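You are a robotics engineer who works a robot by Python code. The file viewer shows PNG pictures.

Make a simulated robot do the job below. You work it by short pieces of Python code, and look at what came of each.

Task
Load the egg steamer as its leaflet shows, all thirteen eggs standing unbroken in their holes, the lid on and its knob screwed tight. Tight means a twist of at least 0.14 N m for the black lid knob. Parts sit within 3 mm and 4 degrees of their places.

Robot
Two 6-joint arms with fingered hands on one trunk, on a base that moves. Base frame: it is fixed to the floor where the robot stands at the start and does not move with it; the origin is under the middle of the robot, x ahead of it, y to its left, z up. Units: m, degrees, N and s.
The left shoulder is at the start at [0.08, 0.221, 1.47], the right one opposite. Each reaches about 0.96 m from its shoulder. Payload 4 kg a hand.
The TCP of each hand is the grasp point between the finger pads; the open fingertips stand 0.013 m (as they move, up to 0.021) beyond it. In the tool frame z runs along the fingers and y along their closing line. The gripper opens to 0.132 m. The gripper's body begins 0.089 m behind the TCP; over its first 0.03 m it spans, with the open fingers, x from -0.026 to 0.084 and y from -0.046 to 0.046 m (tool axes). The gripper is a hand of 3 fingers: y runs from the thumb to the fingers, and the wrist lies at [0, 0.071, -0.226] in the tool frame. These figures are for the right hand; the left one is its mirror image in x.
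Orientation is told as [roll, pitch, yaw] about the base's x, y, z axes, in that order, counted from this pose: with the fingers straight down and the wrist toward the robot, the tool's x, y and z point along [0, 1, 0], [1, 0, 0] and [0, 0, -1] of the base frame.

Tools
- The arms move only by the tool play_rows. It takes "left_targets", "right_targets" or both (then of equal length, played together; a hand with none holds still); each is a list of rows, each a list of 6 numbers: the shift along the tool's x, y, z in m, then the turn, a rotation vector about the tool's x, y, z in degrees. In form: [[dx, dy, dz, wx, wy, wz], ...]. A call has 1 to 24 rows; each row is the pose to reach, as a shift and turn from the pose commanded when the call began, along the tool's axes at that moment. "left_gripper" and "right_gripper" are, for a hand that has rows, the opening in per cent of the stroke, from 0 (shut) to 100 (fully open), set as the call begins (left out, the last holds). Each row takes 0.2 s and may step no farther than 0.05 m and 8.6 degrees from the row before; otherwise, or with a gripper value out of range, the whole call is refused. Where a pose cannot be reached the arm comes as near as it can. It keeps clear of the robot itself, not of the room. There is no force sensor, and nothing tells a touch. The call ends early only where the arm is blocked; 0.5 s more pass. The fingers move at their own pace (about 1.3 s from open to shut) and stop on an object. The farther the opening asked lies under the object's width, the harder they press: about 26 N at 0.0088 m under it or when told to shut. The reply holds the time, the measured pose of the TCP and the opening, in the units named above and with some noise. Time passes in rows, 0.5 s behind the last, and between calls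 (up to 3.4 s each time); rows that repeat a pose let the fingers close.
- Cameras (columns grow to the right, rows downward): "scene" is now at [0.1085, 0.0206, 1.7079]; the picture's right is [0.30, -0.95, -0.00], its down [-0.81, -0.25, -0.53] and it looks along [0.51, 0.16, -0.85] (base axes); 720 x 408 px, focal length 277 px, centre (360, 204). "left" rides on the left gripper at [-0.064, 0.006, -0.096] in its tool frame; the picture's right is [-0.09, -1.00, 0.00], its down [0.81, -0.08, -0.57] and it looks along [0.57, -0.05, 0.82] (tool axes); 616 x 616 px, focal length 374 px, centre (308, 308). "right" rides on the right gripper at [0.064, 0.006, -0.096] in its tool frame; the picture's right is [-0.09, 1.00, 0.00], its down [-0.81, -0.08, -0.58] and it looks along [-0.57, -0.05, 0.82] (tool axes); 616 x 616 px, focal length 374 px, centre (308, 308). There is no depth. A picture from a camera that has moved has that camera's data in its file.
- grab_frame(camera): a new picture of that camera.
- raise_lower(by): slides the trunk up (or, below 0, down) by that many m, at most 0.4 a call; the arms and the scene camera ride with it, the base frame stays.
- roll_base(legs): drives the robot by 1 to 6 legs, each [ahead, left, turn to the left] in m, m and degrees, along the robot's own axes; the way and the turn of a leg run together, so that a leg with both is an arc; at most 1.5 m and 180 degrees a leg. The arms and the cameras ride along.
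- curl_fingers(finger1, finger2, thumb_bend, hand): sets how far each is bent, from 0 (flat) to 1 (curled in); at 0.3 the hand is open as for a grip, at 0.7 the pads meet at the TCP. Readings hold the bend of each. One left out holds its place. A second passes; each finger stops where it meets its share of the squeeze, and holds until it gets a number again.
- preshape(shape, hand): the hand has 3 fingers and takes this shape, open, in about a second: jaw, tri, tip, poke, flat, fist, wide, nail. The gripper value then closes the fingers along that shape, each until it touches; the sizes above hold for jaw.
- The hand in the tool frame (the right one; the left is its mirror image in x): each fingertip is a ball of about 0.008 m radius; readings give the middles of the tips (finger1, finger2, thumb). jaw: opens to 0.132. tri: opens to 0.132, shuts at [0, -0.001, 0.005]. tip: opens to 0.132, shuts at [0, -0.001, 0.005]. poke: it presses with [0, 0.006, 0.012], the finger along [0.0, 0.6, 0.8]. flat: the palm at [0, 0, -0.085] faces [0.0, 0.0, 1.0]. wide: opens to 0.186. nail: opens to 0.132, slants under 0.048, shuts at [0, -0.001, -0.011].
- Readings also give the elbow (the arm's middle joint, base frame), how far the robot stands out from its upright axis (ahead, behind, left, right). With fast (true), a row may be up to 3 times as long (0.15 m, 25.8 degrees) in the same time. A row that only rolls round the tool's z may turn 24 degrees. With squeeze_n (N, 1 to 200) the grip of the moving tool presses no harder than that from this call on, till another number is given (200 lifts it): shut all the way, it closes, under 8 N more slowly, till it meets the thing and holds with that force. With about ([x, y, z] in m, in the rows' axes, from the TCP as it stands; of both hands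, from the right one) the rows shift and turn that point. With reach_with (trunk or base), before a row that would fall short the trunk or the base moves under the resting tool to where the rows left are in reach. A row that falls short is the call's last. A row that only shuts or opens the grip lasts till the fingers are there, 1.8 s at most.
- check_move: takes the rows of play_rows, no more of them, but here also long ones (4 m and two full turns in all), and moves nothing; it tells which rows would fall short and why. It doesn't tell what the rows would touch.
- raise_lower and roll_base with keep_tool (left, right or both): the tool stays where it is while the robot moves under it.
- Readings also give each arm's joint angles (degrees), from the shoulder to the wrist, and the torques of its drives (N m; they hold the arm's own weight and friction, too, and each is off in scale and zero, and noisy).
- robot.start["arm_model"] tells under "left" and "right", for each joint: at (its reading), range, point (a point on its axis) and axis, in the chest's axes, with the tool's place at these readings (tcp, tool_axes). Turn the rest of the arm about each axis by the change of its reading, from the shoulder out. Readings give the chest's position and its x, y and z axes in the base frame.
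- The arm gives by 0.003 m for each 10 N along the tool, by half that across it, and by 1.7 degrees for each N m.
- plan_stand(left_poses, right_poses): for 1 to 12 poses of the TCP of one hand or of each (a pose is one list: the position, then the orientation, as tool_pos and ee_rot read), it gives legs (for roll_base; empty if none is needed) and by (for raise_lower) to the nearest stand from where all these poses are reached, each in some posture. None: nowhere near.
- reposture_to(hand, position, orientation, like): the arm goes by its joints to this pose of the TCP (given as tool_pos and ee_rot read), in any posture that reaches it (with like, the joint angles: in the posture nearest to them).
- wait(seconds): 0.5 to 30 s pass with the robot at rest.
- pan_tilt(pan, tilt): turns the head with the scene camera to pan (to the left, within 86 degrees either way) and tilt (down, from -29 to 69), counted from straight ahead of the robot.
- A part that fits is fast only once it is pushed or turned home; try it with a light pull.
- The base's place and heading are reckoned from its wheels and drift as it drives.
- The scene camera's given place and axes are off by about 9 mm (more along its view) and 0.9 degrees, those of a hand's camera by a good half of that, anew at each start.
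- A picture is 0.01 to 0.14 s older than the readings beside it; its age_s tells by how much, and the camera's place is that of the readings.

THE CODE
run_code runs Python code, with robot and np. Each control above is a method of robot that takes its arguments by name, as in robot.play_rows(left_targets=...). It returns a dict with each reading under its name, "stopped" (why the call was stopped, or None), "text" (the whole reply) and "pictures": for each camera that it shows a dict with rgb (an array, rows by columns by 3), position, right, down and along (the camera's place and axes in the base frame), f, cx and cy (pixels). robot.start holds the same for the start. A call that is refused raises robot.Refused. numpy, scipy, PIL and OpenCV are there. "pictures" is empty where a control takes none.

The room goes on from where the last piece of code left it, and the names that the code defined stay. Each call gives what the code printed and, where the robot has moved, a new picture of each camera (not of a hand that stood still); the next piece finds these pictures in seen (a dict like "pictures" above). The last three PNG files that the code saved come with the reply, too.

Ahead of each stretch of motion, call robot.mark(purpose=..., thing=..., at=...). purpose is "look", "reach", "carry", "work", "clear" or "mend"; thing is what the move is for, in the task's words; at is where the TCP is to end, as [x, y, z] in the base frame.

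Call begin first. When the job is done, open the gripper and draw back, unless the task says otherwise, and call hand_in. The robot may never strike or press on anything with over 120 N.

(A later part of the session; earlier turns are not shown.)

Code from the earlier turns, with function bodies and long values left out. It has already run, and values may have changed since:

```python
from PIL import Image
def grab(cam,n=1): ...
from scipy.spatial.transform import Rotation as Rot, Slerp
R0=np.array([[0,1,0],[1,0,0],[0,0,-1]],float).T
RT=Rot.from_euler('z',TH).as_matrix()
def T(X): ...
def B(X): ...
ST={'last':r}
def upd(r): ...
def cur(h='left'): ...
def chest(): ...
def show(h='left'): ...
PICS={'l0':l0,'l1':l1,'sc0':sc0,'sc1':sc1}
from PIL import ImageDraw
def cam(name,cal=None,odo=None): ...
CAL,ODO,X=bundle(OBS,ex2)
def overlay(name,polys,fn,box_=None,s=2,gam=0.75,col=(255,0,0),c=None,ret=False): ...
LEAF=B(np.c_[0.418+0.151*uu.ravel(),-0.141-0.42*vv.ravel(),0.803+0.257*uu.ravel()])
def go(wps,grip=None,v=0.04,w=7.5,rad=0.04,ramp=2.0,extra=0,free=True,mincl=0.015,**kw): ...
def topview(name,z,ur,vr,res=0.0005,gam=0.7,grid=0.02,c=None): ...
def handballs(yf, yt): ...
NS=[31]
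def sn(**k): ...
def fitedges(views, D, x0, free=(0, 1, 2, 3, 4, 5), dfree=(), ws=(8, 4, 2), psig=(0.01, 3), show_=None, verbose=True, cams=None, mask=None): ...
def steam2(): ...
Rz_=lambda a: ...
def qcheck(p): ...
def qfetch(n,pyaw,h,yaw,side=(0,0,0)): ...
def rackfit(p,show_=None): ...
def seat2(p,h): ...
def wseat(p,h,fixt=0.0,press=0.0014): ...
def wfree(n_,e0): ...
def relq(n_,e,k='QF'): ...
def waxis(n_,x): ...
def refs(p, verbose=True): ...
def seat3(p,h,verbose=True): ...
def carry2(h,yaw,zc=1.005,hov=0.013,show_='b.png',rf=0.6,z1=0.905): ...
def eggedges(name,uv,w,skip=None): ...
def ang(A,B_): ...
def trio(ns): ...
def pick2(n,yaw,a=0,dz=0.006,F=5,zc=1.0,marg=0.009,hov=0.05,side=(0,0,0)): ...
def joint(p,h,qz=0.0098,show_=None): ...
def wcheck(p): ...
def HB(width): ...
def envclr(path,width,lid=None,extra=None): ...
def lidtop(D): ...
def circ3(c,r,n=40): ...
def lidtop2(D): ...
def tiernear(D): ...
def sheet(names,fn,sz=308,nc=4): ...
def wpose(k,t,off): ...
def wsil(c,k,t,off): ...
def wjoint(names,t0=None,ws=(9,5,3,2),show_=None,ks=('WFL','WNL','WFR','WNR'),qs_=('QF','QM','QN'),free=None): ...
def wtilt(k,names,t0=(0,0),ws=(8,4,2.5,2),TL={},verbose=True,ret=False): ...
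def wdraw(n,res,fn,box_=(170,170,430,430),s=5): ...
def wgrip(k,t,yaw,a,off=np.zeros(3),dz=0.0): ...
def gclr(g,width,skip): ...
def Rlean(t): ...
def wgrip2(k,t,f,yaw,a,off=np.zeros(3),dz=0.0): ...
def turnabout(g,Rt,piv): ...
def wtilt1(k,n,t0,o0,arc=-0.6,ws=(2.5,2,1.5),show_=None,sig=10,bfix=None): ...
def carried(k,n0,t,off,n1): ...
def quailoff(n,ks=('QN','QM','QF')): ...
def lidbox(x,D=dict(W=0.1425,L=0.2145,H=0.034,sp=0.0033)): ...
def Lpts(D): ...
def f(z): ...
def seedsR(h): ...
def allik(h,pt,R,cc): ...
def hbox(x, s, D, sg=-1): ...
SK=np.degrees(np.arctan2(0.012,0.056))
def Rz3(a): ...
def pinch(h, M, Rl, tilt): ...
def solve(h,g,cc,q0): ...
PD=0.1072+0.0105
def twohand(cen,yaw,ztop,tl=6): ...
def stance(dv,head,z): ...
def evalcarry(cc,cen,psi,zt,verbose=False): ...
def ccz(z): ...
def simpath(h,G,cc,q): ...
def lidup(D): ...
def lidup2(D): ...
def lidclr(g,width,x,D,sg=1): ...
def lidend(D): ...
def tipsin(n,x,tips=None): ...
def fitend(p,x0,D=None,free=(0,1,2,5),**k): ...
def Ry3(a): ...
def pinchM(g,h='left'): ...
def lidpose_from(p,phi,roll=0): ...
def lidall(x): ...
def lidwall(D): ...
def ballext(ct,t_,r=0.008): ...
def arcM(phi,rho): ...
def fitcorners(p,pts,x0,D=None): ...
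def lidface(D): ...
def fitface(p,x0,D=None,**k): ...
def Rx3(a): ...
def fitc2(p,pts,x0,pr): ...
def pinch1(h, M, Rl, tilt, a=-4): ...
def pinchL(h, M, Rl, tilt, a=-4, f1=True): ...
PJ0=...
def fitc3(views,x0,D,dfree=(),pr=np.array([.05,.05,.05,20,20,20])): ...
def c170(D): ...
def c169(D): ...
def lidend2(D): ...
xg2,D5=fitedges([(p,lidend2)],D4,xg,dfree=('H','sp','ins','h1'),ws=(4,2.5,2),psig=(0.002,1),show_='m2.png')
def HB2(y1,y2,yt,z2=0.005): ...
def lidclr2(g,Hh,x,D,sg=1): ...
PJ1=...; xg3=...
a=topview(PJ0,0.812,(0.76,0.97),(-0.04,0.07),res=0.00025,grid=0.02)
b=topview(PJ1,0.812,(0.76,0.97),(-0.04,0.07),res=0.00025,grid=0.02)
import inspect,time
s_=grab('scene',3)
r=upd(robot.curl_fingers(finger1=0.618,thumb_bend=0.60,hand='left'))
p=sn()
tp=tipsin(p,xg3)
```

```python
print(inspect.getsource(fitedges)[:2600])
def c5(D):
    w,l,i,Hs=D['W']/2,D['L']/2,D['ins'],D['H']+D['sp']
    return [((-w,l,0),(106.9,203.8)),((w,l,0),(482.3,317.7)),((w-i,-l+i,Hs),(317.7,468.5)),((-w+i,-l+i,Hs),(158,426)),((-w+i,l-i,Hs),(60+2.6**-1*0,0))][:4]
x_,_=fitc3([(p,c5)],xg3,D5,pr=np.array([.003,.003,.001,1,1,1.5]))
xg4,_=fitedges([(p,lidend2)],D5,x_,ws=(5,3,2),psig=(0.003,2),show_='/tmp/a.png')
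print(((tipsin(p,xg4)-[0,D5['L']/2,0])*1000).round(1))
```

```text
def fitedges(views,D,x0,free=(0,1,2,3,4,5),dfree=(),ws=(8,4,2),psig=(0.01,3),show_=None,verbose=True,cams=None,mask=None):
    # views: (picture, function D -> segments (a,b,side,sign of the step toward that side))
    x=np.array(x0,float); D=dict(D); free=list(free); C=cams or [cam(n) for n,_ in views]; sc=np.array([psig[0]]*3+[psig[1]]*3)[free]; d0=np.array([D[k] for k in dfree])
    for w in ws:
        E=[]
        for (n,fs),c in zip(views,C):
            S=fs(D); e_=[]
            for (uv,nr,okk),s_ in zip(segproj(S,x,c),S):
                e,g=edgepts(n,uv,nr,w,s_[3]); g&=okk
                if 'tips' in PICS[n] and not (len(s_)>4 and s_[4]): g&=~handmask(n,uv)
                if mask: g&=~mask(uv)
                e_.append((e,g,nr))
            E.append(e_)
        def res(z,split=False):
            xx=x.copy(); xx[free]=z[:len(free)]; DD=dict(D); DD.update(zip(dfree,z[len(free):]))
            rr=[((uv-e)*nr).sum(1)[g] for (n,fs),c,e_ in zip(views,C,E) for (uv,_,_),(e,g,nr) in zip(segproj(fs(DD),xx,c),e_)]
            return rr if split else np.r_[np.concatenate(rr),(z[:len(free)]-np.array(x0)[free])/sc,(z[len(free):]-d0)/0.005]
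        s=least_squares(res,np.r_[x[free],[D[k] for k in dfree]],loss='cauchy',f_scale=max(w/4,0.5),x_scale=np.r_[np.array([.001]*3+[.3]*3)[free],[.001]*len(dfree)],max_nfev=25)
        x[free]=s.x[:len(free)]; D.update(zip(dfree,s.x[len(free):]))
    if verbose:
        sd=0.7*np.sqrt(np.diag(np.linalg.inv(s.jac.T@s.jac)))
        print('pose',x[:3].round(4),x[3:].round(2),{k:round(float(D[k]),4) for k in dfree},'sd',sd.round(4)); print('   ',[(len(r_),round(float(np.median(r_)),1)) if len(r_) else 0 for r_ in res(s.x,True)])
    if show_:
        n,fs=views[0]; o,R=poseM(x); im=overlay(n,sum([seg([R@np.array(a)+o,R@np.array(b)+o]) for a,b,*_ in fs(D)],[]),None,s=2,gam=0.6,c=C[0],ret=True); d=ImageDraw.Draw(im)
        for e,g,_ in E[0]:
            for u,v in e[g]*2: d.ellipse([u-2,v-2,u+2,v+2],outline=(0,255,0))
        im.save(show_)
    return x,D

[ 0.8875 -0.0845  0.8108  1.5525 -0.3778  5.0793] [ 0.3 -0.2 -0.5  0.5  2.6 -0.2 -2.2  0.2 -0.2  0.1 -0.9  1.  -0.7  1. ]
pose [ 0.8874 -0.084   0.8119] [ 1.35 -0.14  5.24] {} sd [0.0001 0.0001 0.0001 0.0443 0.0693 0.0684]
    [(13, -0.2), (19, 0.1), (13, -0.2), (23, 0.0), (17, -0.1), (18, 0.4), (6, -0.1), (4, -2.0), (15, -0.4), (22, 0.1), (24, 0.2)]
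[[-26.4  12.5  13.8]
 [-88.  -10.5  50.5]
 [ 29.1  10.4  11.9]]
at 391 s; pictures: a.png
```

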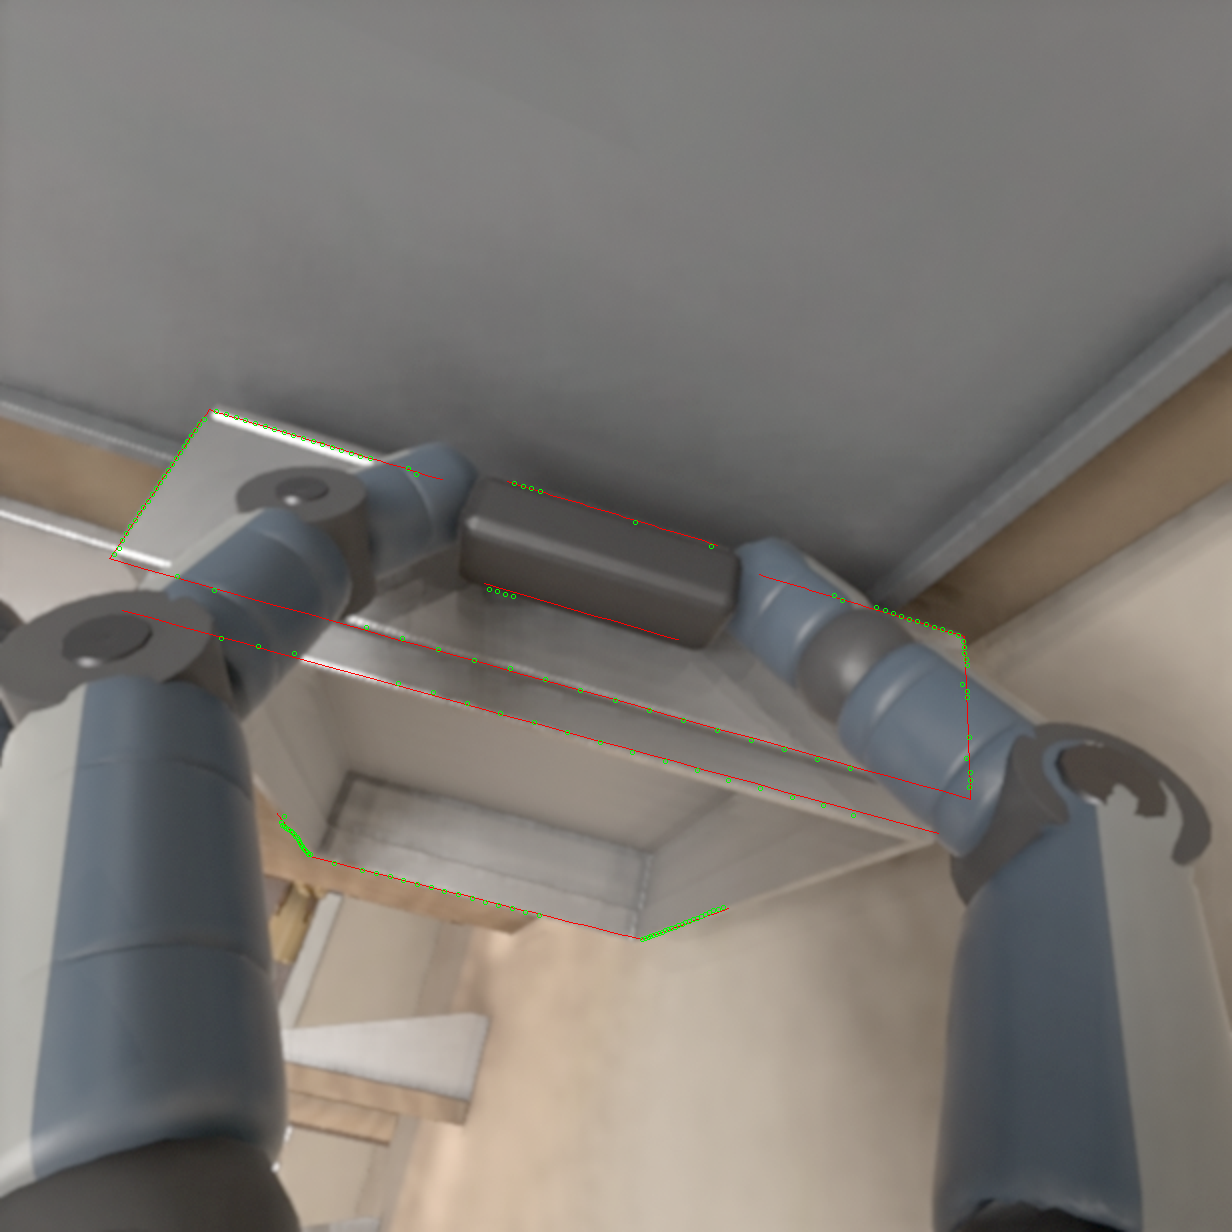

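```python
r=upd(robot.wait(seconds=1.0)); show(); print(r['left_fingertips'],r['left_bend'],r['left_joint torques'])
p=sn(); print(p)
xg5,_=fitedges([(p,lidend2)],D5,xg4,ws=(5,3,2),psig=(0.003,2))
print(((tipsin(p,xg5)-[0,D5['L']/2,0])*1000).round(1))
def crop(n,b,fn,s=4,gam=0.6): Image.fromarray((255*(PICS[n]['rgb'][b[1]:b[3],b[0]:b[2]]/255.)**gam).astype(np.uint8)).resize((int((b[2]-b[0])*s),int((b[3]-b[1])*s)),Image.BICUBIC).save(fn)
crop(p,(170,190,450,370),'/tmp/a.png',4.5)
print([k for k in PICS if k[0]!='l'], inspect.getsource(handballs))
```

```text
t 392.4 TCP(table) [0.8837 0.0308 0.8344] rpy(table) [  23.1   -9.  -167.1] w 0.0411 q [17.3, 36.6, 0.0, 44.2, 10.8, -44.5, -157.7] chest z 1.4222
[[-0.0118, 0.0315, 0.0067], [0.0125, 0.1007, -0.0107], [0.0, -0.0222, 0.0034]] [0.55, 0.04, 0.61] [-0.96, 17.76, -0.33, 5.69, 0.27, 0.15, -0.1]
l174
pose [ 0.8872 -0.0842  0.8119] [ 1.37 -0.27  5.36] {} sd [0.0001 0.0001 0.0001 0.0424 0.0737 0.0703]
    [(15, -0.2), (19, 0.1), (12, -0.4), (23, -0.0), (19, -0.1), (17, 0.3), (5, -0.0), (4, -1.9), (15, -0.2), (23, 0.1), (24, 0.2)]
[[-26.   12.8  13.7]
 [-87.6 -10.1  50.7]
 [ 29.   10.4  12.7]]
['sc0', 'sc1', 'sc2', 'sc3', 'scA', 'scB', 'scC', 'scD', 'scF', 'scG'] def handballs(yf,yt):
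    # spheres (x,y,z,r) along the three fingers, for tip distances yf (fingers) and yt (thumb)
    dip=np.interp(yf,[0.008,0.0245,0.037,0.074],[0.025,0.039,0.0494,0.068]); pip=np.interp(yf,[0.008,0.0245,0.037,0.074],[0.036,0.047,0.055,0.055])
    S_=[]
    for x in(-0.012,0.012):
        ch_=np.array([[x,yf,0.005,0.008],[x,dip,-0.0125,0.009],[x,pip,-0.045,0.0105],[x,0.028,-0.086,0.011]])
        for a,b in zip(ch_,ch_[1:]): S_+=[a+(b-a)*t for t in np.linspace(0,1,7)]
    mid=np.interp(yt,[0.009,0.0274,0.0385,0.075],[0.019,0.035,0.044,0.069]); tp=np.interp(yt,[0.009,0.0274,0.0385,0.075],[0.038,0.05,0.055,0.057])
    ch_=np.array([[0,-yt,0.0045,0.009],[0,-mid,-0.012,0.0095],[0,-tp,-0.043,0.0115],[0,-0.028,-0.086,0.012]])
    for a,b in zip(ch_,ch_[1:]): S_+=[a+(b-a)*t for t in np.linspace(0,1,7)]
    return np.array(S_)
at 392 s; pictures: scene, a.png
```

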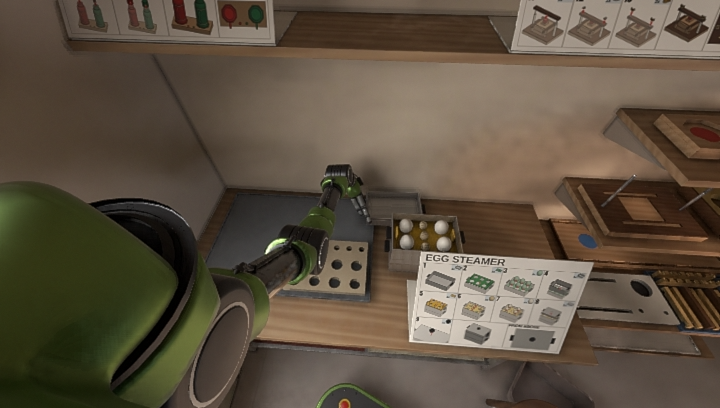

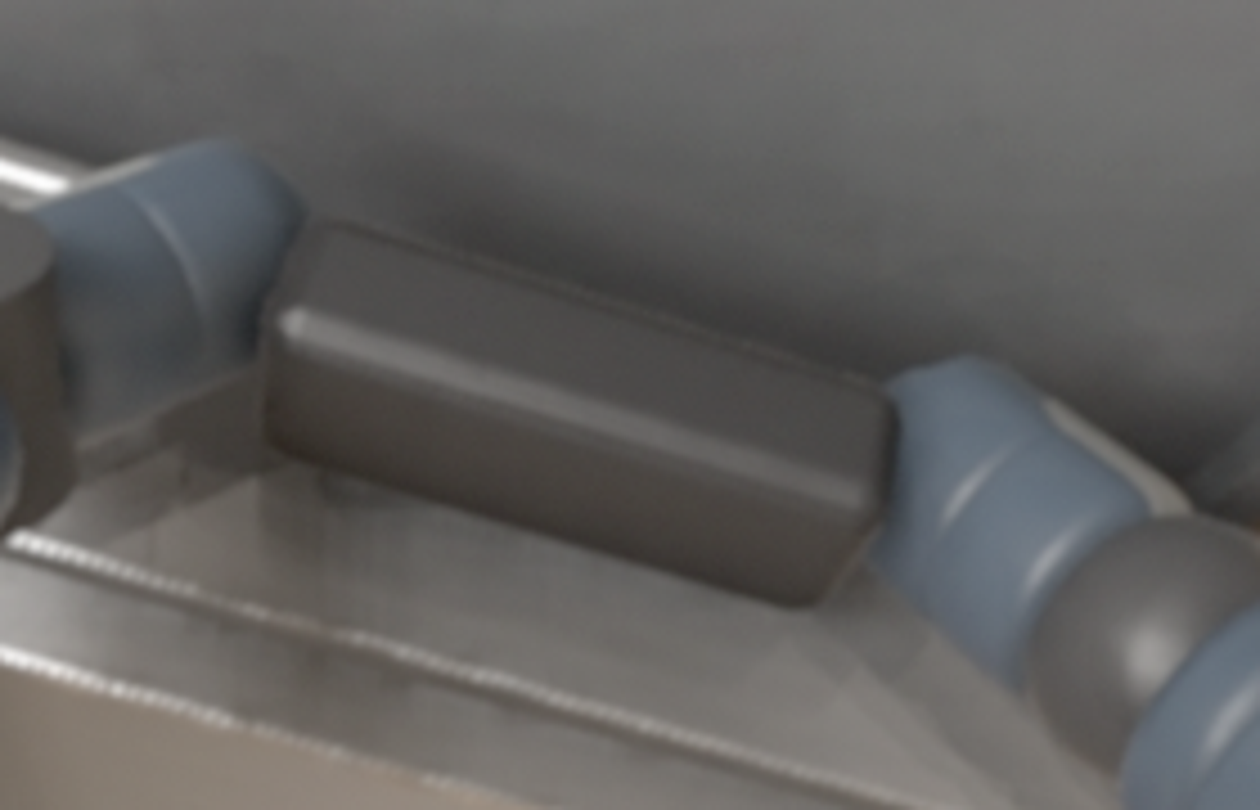

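```python
tips=np.array(ST['last']['left_fingertips']); mt=(tips[0]+tips[2])/2; at=tips[2]-tips[0]; at/=np.linalg.norm(at)
G0=ST['cmd']; M0=T(G0[0]+G0[1]@mt); A0=T(G0[1]@at); print('M0',M0,'axis',A0,np.degrees(np.arctan2(A0[1],A0[0])))
def handat(M,dth,dpsi=0):
    R=RT@Rz3(dpsi)@Rot.from_rotvec(A0*np.radians(dth)).as_matrix()@RT.T@G0[1]
    return B(M)-R@mt,R
def hP(phi,d=0.0117,h=0.0135,D=D5,r=0.0008):
    l=D['L']/2; P=np.array([l+d,h]); n=np.array([np.sin(np.radians(phi)),np.cos(np.radians(phi))])
    X=[((-l,0),0),((-l-D['hd']+r,D['h0']+r),r),((-l-D['hd']+r,D['h1']-r),r),((-l+D['ins'],D['H']+D['sp']),0),((l-D['ins'],D['H']+D['sp']),0)]
    return max((P-np.array(x))@n+rr for x,rr in X)
def sP(p0,p1,**k):
    ph=np.linspace(p0,p1,200); hh=np.array([hP(a,**k) for a in ph]); return -np.trapezoid(hh,np.radians(ph)) if hasattr(np,'trapezoid') else -np.trapz(hh,np.radians(ph))
PS=4.0; ev=Rz3(PS)@[0,1,0]
def Mphi(phi,drag): M=M0+ev*(sP(6.4,phi)-0.0015+drag); M[2]=0.800+hP(phi); return M
W1=[handat(Mphi(f,dr),f-1.4) for f,dr in ((9,0.003),(16,0.03),(24,0.07),(30,0.095),(33,0.1))]
for f,dr in ((9,0.003),(16,0.03),(24,0.07),(30,0.095),(33,0.1),(60,0.1),(90,0.1)): print(f,Mphi(f,dr).round(4))
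W2=[handat(Mphi(f,0.1),31.6+(f-33)/57*(-6.6)) for f in range(38,91,4)]
q=np.array(ST['last']['left_joint angles']); S=simpath('left',W1+W2,chest(),q); print(S.round(2))
EX=HB2(0.0315,0.1007,0.0225)
envclr(W1+W2,0.04,extra=EX)
print(G0[0],cur()[0])
```

```text
M0 [0.8777 0.033  0.8272] axis [ 0.9987  0.0497 -0.0125] 2.8511055444968614
9 [0.8778 0.0325 0.8485]
16 [0.8764 0.0519 0.875 ]
24 [0.8745 0.0793 0.9038]
30 [0.8736 0.0923 0.9251]
33 [0.8737 0.0905 0.9358]
60 [0.8796 0.0071 1.0124]
90 [ 0.8881 -0.1146  1.043 ]
[[  14.18   36.88    0.     49.22   -0.42  -50.68 -151.7     0.      0.21]
 [  13.33   36.27    0.     55.45   -7.58  -57.67 -151.19    0.      0.21]
 [  12.82   36.15    0.     60.56  -14.64  -64.11 -152.83    0.      0.21]
 [  11.74   36.7     0.     62.72  -20.13  -67.97 -153.96    0.      0.2 ]
 [  10.45   37.45    0.     62.83  -23.26  -69.7  -153.84    0.      0.2 ]
 [   9.51   38.3     0.     64.24  -22.94  -72.06 -153.72    0.      0.19]
 [   8.67   39.12    0.     64.99  -22.79  -73.75 -153.41    0.      0.19]
 [   7.77   40.05    0.     65.4   -22.72  -75.25 -152.95    0.      0.19]
 [   6.8    41.08    0.     65.49  -22.71  -76.56 -152.33    0.      0.18]
 [   5.77   42.18    0.     65.26  -22.76  -77.66 -151.56    0.      0.18]
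 [   4.71   43.36    0.     64.71  -22.86  -78.55 -150.66    0.      0.18]
 [   3.6    44.61    0.     63.84  -22.99  -79.21 -149.64    0.      0.17]
 [   2.47   45.93    0.     62.66  -23.16  -79.64 -148.48    0.      0.17]
 [   1.33   47.3     0.     61.14  -23.35  -79.83 -147.2     0.      0.17]
 [   0.17   48.75    0.     59.28  -23.56  -79.77 -145.8     0.      0.17]
 [  -0.99   50.27    0.     57.05  -23.79  -79.44 -144.28    0.      0.16]
 [  -2.15   51.88    0.     54.43  -24.03  -78.83 -142.64    0.      0.16]
 [  -3.29   53.6     0.     51.37  -24.31  -77.91 -140.85    0.      0.16]
 [  -4.41   55.48    0.     47.77  -24.61  -76.63 -138.92    0.      0.16]]
  clear mm {'steamer': (61.4, 0), 'eggs': (96.4, 12), 'wall': (15.1, 18), 'shelf': (110.1, 18), 'table': (32.3, 0), 'leaflet': (223.9, 16)}
[0.8737 0.1384 0.8334] [0.8734 0.1383 0.8344]
at 392 s; pictures: none, as the robot has not moved
```

```python
robot.mark(purpose='mend',thing='lid',at=[float(a) for a in W1[-1][0]])
r=go(W1,v=0.015,w=3.5,rad=0.01,free=False)
p=sn(); print(p)
def lidguess(M,phi,psi,d=0.0117,h=0.0135):
    R=Rz3(psi)@Rx3(phi); o=M-R@[0,D5['L']/2+d,h]; return np.r_[o,Rot.from_matrix(R).as_euler('xyz',degrees=True)]
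tp,tR=PICS[p]['tool']; x0=lidguess(T(tp+tR@mt),33,5.3)
x1,_=fitedges([(p,lidend2)],D5,x0,ws=(8,5,3,2),psig=(0.003,2),show_='/tmp/a.png')
print(((tipsin(p,x1)-[0,D5['L']/2,0])*1000).round(1))
crop(p,(170,190,450,370),'/tmp/b.png',4.5)
```

```text
rows 12 err 0.0 leaflet clear 0.196 jump 5 qend [  10.   37.    0.   63.  -23.  -70. -154.] min [  10.   36.    0.   44.  -23.  -70. -157.] max [  17.   37.    0.   63.    9.  -45. -151.]
t 395.1 TCP(table) [0.879  0.0861 0.9405] rpy(table) [  -8.1   -2.7 -164.2] w 0.041 q [10.7, 36.3, 0.0, 64.4, -23.1, -69.9, -154.1] chest z 1.4234
  meas-cmd mm [-1.1  0.6  0.7] deg [0.19 0.26 0.2 ] tips [[-0.0129, 0.0338, 0.0071], [0.0125, 0.1007, -0.0107], [-0.001, -0.0224, 0.0022]] tq [-0.8, 20.92, -0.45, 7.84, -0.52, 0.32, -0.16]
l175
pose [ 0.8789 -0.0003  0.8605] [33.   -2.61  2.92] {} sd [0.0001 0.0001 0.0001 0.0395 0.0724 0.063 ]
    [(4, -0.4), (18, -0.1), (17, -0.5), (24, -0.1), (17, 1.0), (7, 0.1), (24, 0.1), 0, (24, -0.0), (24, -0.0), (17, 0.0)]
[[-28.3  13.   14.4]
 [-85.9 -11.1  53.6]
 [ 29.3  12.2  12.6]]
at 395 s; pictures: scene, left, a.png, b.png
```

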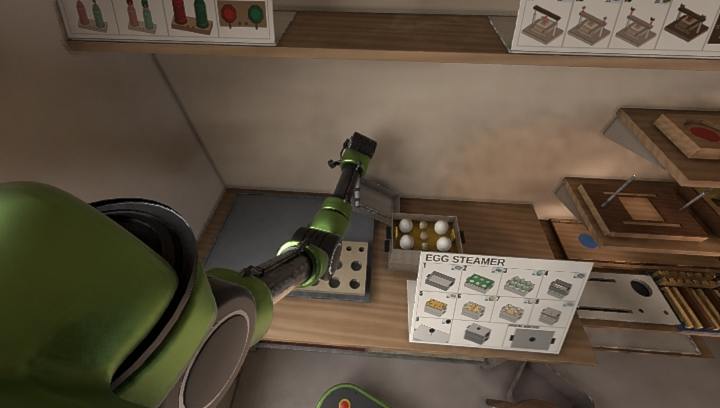

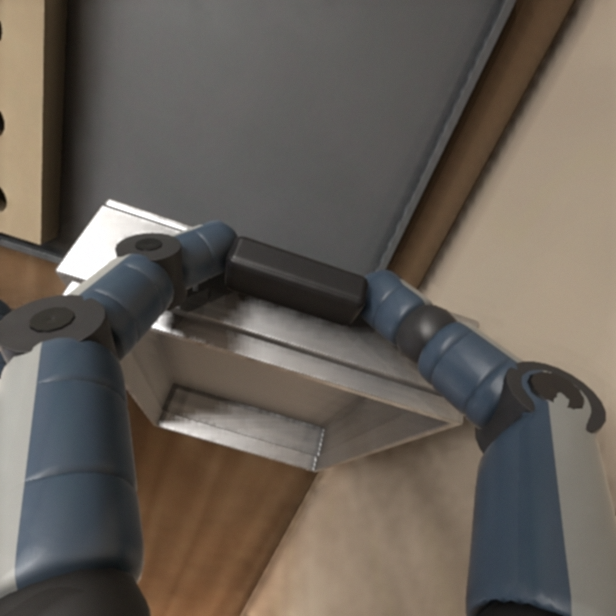

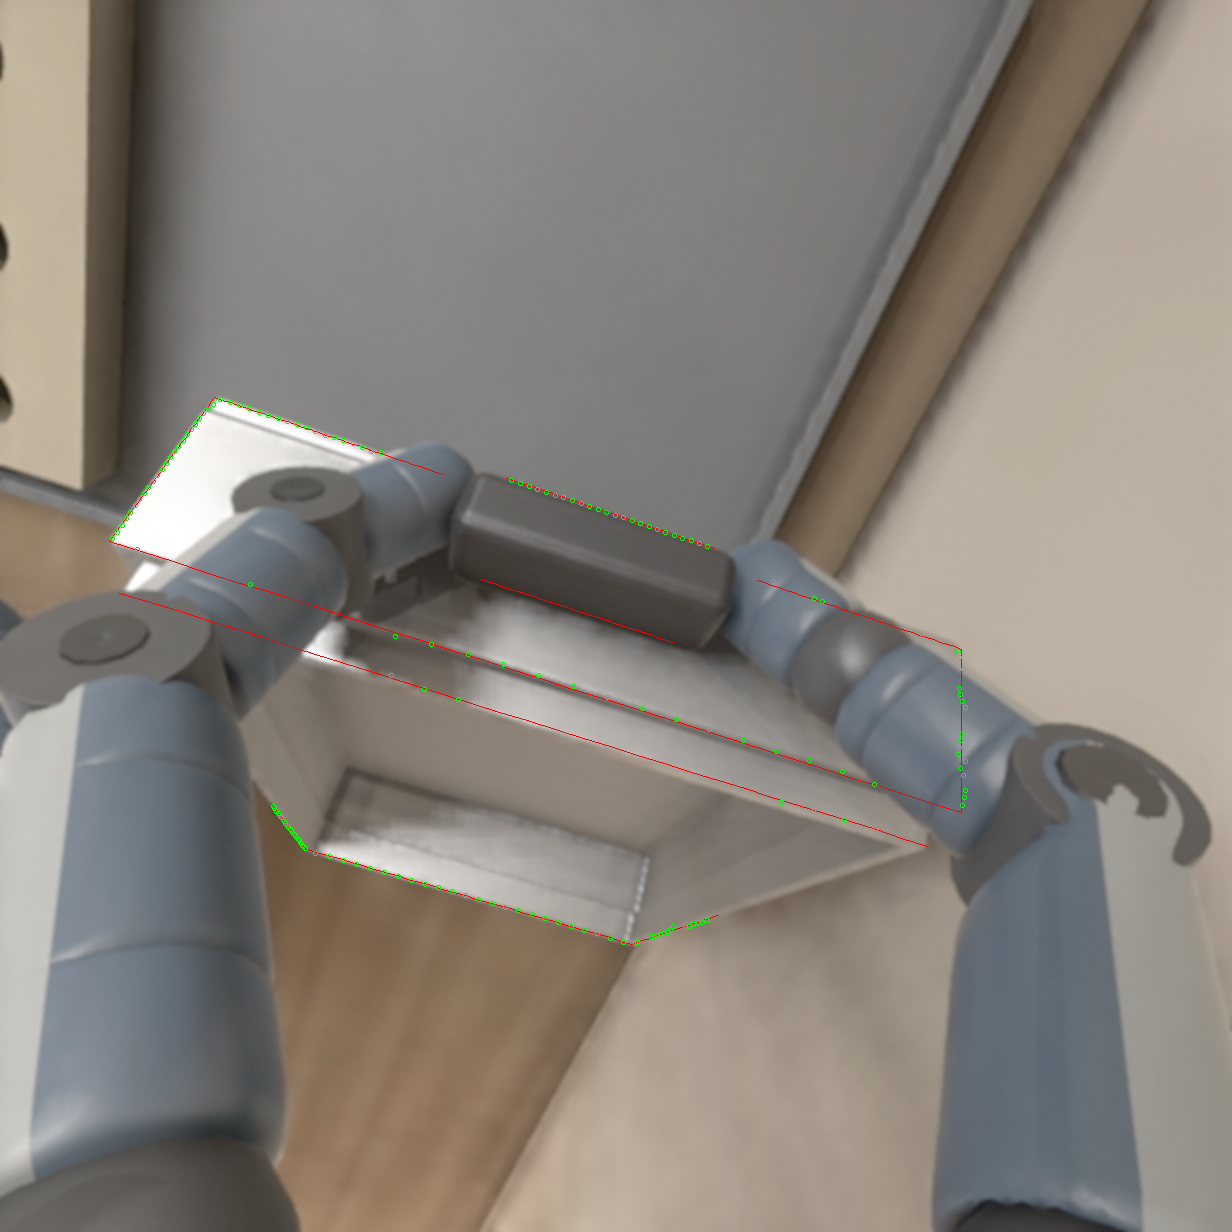

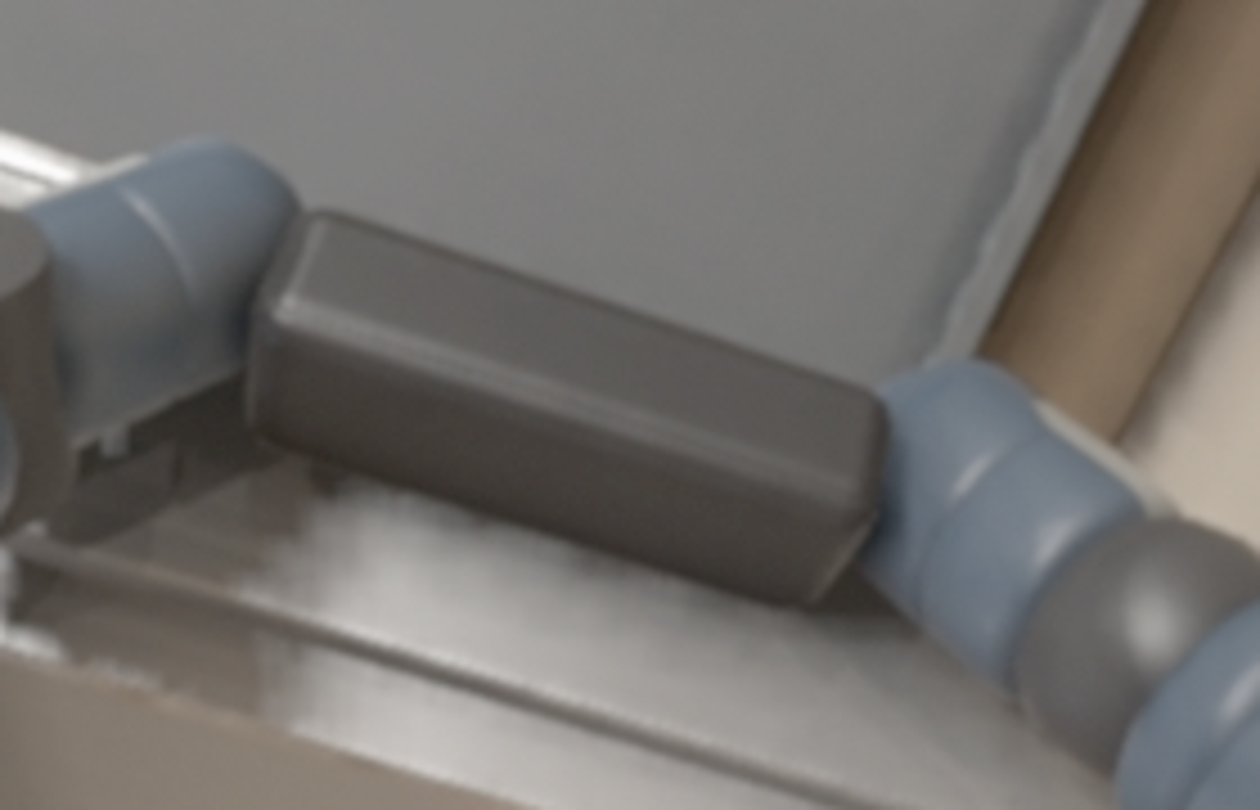

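```python
PS=4.3; ev=Rz3(PS)@[0,1,0]
M33=T(ST['cmd'][0]+ST['cmd'][1]@mt); print(M33)
def arc(Ma,f0,f,push,zt=0.800,**k):
    M=Ma+ev*sP(f0,f,**k); M[2]=zt+hP(f,**k); return M-push*(ev*np.cos(np.radians(f))+np.array([0,0,np.sin(np.radians(f))]))
dth=lambda f: 31.6+(f-33)/57*(-21.6)
W2=[handat(arc(M33,33,f,np.interp(f,[33,40,52,60],[0,0.002,0.0042,0.0045])),dth(f)) for f in np.linspace(33,60,10)[1:]]
print([T(g[0]+g[1]@mt).round(4).tolist() for g in W2])
robot.mark(purpose='mend',thing='lid',at=[float(a) for a in W2[-1][0]])
r=go(W2,v=0.014,w=3.5,rad=0.005,free=False)
p=sn(); print(p)
tp,tR=PICS[p]['tool']; x0=lidguess(T(tp+tR@mt),60,4.3)
overlay(p,lidall(x0),'/tmp/a.png',s=2,gam=0.6)
crop(p,(170,190,450,370),'/tmp/b.png',4.5)
```

```text
[0.8737 0.0905 0.9358]
[[0.8743, 0.0825, 0.9457], [0.875, 0.0739, 0.955], [0.8756, 0.0651, 0.964], [0.8763, 0.0559, 0.9726], [0.877, 0.0463, 0.9807], [0.8778, 0.0363, 0.9882], [0.8786, 0.0261, 0.9955], [0.8793, 0.0157, 1.0023], [0.8802, 0.0049, 1.0085]]
rows 11 err 0.0 leaflet clear 0.186 jump 1 qend [   6.   42.    0.   68.  -16.  -78. -150.] min [   6.   37.    0.   64.  -23.  -78. -154.] max [  10.   42.    0.   68.  -16.  -70. -150.]
t 398.0 TCP(table) [0.8849 0.0015 1.0143] rpy(table) [   2.2   -4.6 -164.6] w 0.0412 q [6.7, 41.0, 0.0, 69.0, -15.9, -78.0, -149.7] chest z 1.4234
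  meas-cmd mm [-1.7  0.8  0.9] deg [-0.01 -0.12  0.32] tips [[-0.0129, 0.0338, 0.0071], [0.0125, 0.1007, -0.0107], [-0.001, -0.0224, 0.0022]] tq [-1.35, 20.94, -0.49, 6.82, 0.17, 0.29, 0.05]
l176
at 398 s; pictures: scene, left, a.png, b.png
```

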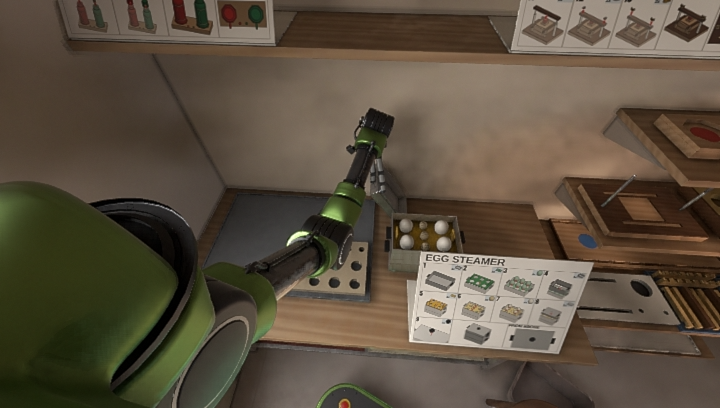

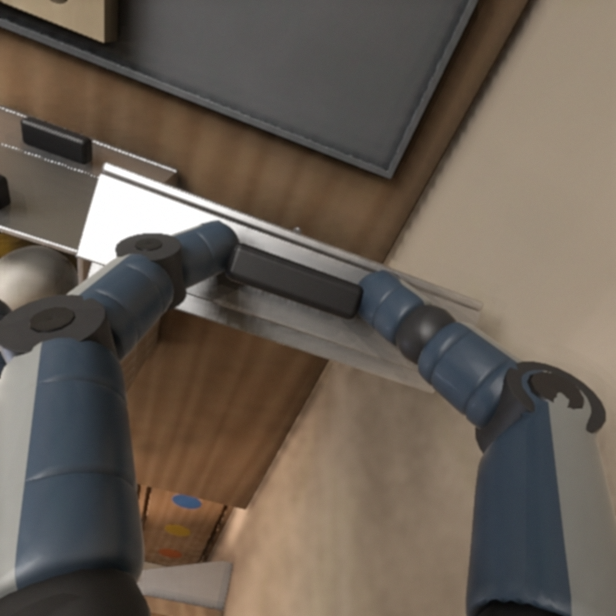

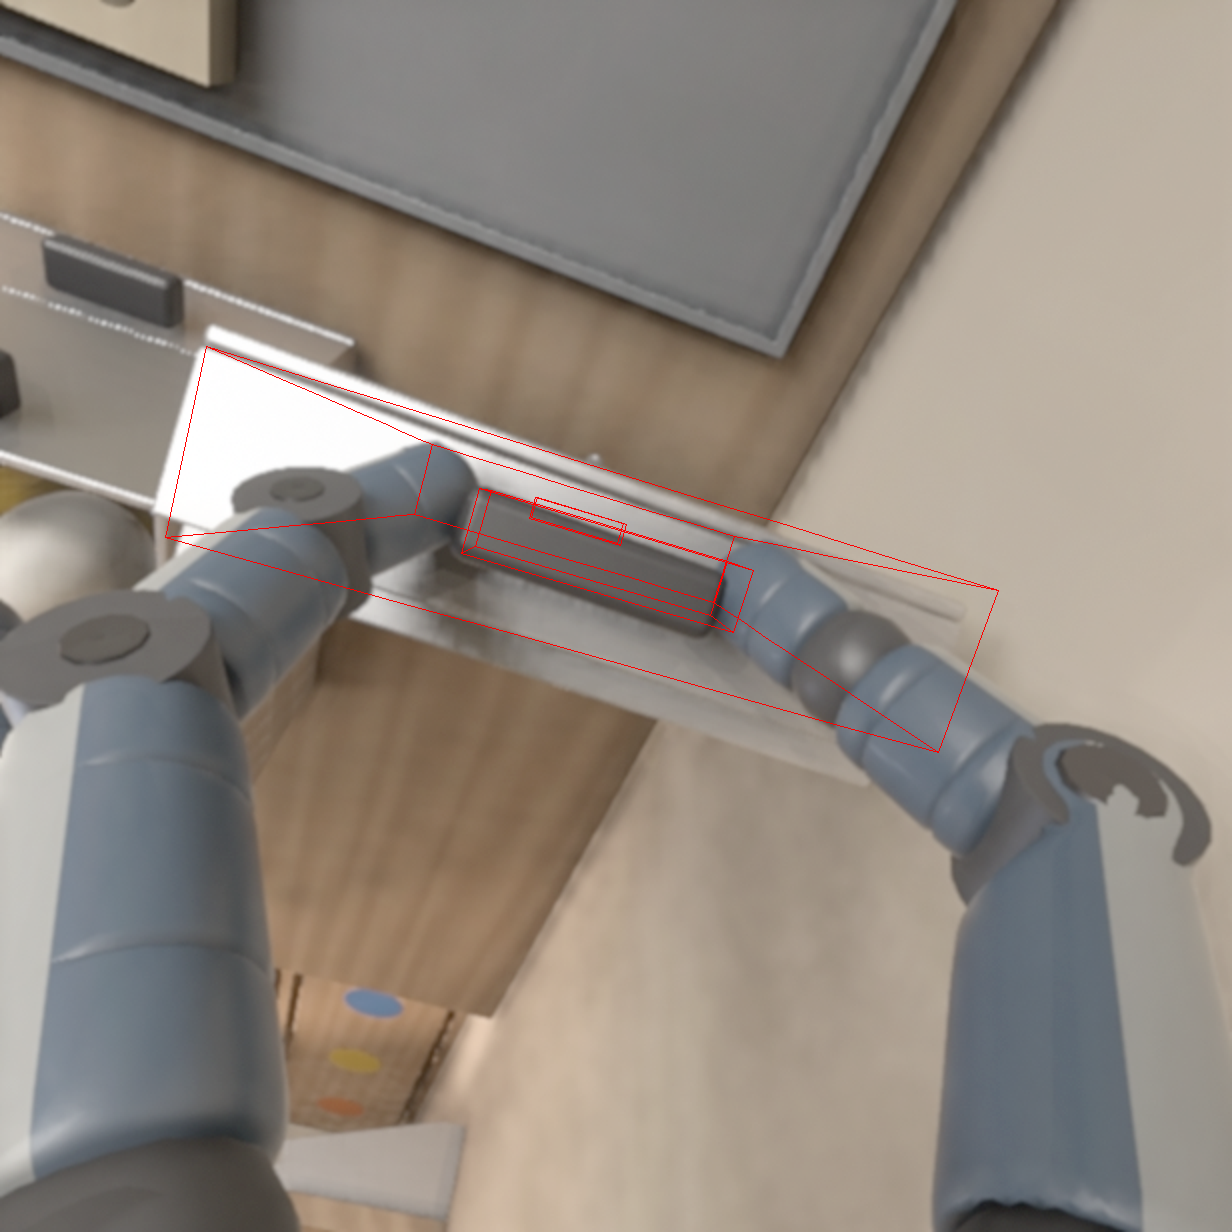

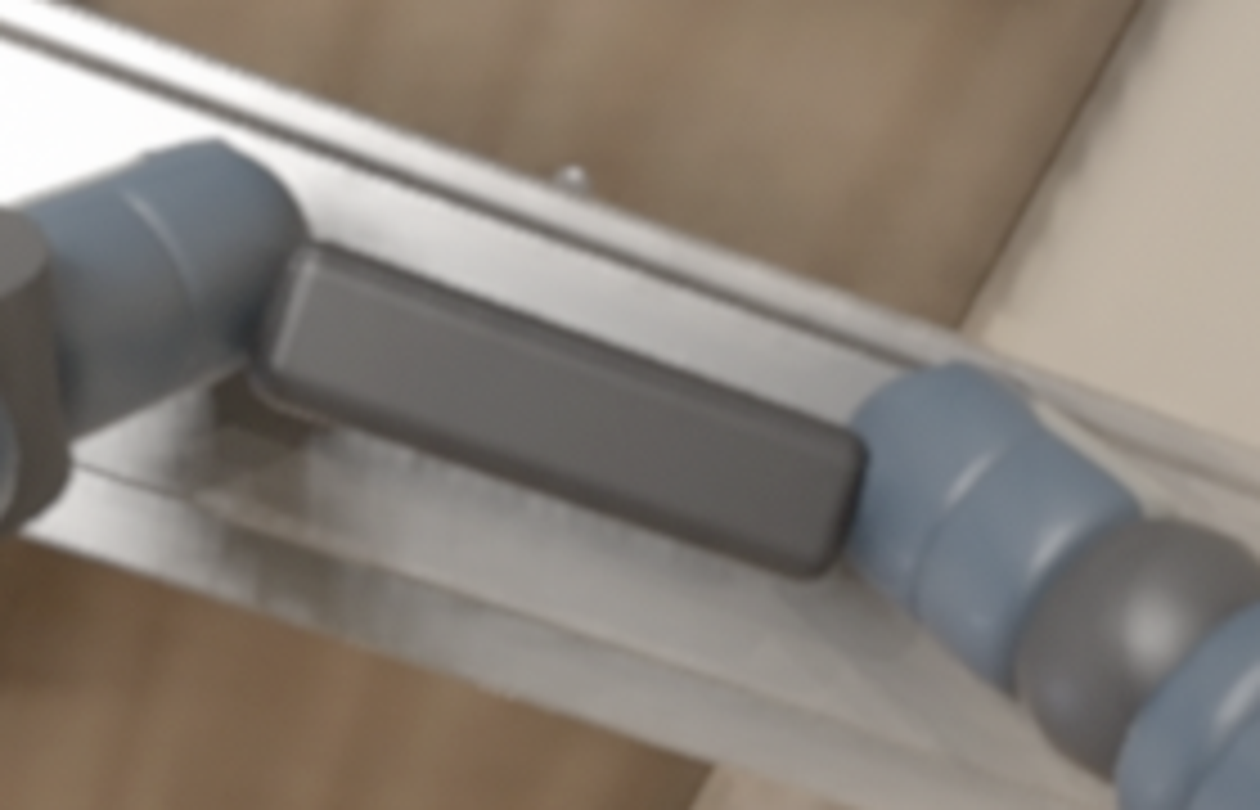

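```python
def c6(D):
    w,l,i,Hs,H=D['W']/2,D['L']/2,D['ins'],D['H']+D['sp'],D['H']
    return [((-w,l,0),(104,162.3)),((w,l,0),(482.5,302.5)),((-w,l,H),(76.5,256)),((w-i,l-i,Hs),(433.5,393)),((0,0,-0.012),(297,227))]
x_,_=fitc3([(p,c6)],x0,D5,pr=np.array([.004,.004,.004,3,3,3]))
def lidend3(D):
    w,l,H,i,Hs=D['W']/2,D['L']/2,D['H'],D['ins'],D['H']+D['sp']; hw,hd,h0,h1=D['hw'],D['hd'],D['h0'],D['h1']; r=0.0006
    return [((-w,l,0),(0.02,l,0),(0,0,-1),0,1),((0.05,l,0),(w,l,0),(0,0,-1),0,1),((-w,l,0.005),(-w,l,H),(-1,0,0),-1,1),((-0.03,l-i,Hs),(w-i,l-i,Hs),(0,0,1),0,1),
            ((-0.017,l+hd-r,h0+0.0001),(0.017,l+hd-r,h0+0.0001),(0,0,-1),1,1),((-0.017,l+hd-r,h1-0.0001),(0.017,l+hd-r,h1-0.0001),(0,0,1),1,1)]
x2,D_=fitedges([(p,lidend3)],D5,x_,ws=(4,3,2),psig=(0.001,0.7),dfree=('h0','h1'),show_='/tmp/a.png')
print(((tipsin(p,x2)-[0,D5['L']/2,0])*1000).round(1))
def tipcirc(n,tips=None,off=(0,0,0)):
    tp,tR=PICS[n]['tool']; c=cam(n); out=[]
    for t in (np.array(PICS[n]['tips']) if tips is None else np.array(tips))[[0,2]]:
        X=T(tp+tR@(t+off)); d=X-c['position']; d/=np.linalg.norm(d); a=np.cross(d,c['right']); a/=np.linalg.norm(a); b=np.cross(d,a)
        out+=[[X],[X+0.008*(a*np.cos(u)+b*np.sin(u)) for u in np.linspace(0,2*np.pi,30)]]
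    return out
overlay(p,tipcirc(p)+hbox(x2,1,D_,1),'/tmp/b.png',box_=(170,190,450,370),s=4.5,gam=0.6)
```

```text
[ 0.8789 -0.0461  0.8978 58.9408 -0.5128  0.7808] [-0.6  0.3  0.9  2.3 -0.3 -0.3 -0.2 -3.   0.7  0.9 -1.  -1.  -0.3 -0.4 -0.2 -1.2]
pose [ 0.8834 -0.0422  0.9039] [58.98 -1.38  1.64] {'h0': 0.0091, 'h1': 0.0202} sd [0.0006 0.0008 0.0004 0.4245 0.4902 0.2835 0.0002 0.0002]
    [(24, 0.3), (16, -0.1), (24, -0.0), (24, -0.0), (24, -0.0), (24, -0.0)]
[[-30.4   8.1  13.6]
 [-87.3   9.7  60.4]
 [ 27.2   8.6  11.6]]
at 398 s; pictures: a.png, b.png
```

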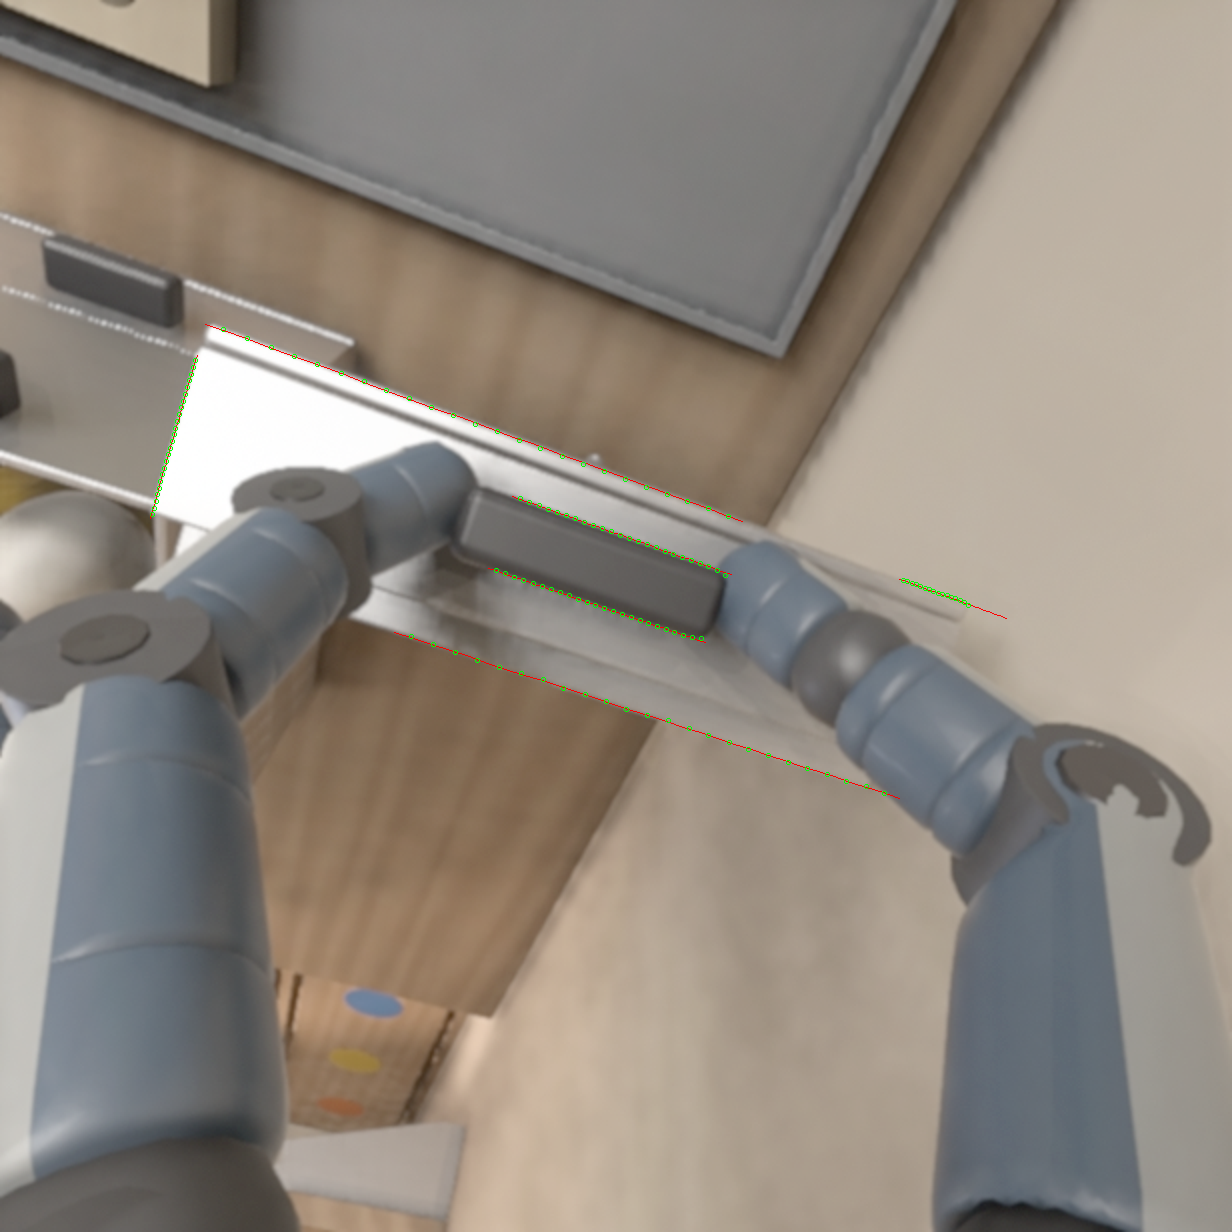

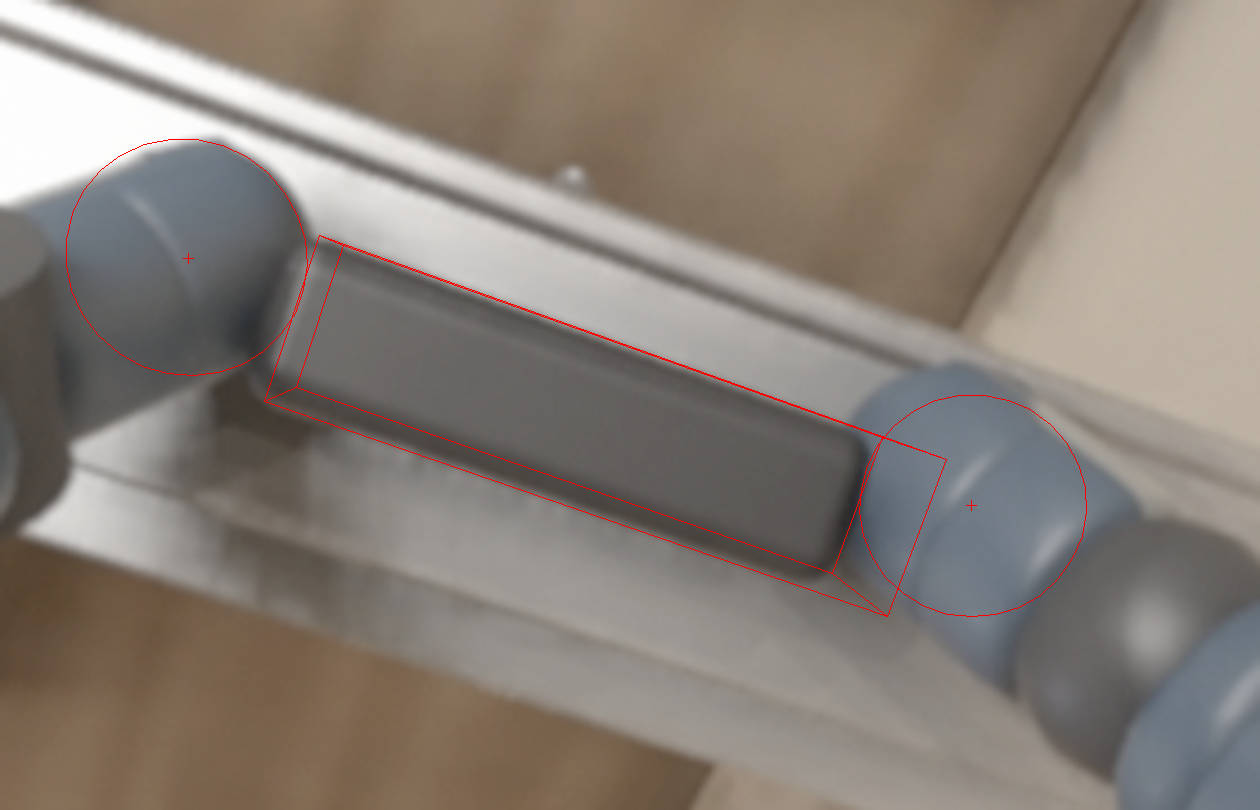

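```python
def zoomgrid(n,boxes,fn,s=8,gam=0.8,stretch=True):
    ims=[]
    for b in boxes:
        a=PICS[n]['f32'][b[1]:b[3],b[0]:b[2]].astype(float)
        if stretch: lo,hi=np.percentile(a,0.5),np.percentile(a,99.5); a=np.clip((a-lo)/(hi-lo+1e-6),0,1)
        else: a=a/255
        im=Image.fromarray((255*a**gam).astype(np.uint8)).resize(((b[2]-b[0])*s,(b[3]-b[1])*s),Image.BICUBIC); d=ImageDraw.Draw(im)
        for x in range(-(-b[0]//10)*10,b[2],10):
            d.text(((x-b[0])*s+2,2),str(x),fill=(255,255,0))
            for y in range(-(-b[1]//10)*10,b[3],10): d.ellipse([(x-b[0])*s-1,(y-b[1])*s-1,(x-b[0])*s+1,(y-b[1])*s+1],fill=(255,0,0))
        for y in range(-(-b[1]//10)*10,b[3],10): d.text((2,(y-b[1])*s+2),str(y),fill=(255,255,0))
        ims.append(im)
    W_=Image.new('RGB',(sum(i.width for i in ims),max(i.height for i in ims))); x=0
    for i in ims: W_.paste(i,(x,0)); x+=i.width
    W_.save(fn)
zoomgrid(p,[(60,150,130,290),(415,275,505,415)],'/tmp/a.png',s=8)
zoomgrid('l175',[(40,180,130,310),(420,300,500,440)],'/tmp/b.png',s=8)
```

```text
at 398 s; pictures: a.png, b.png
```

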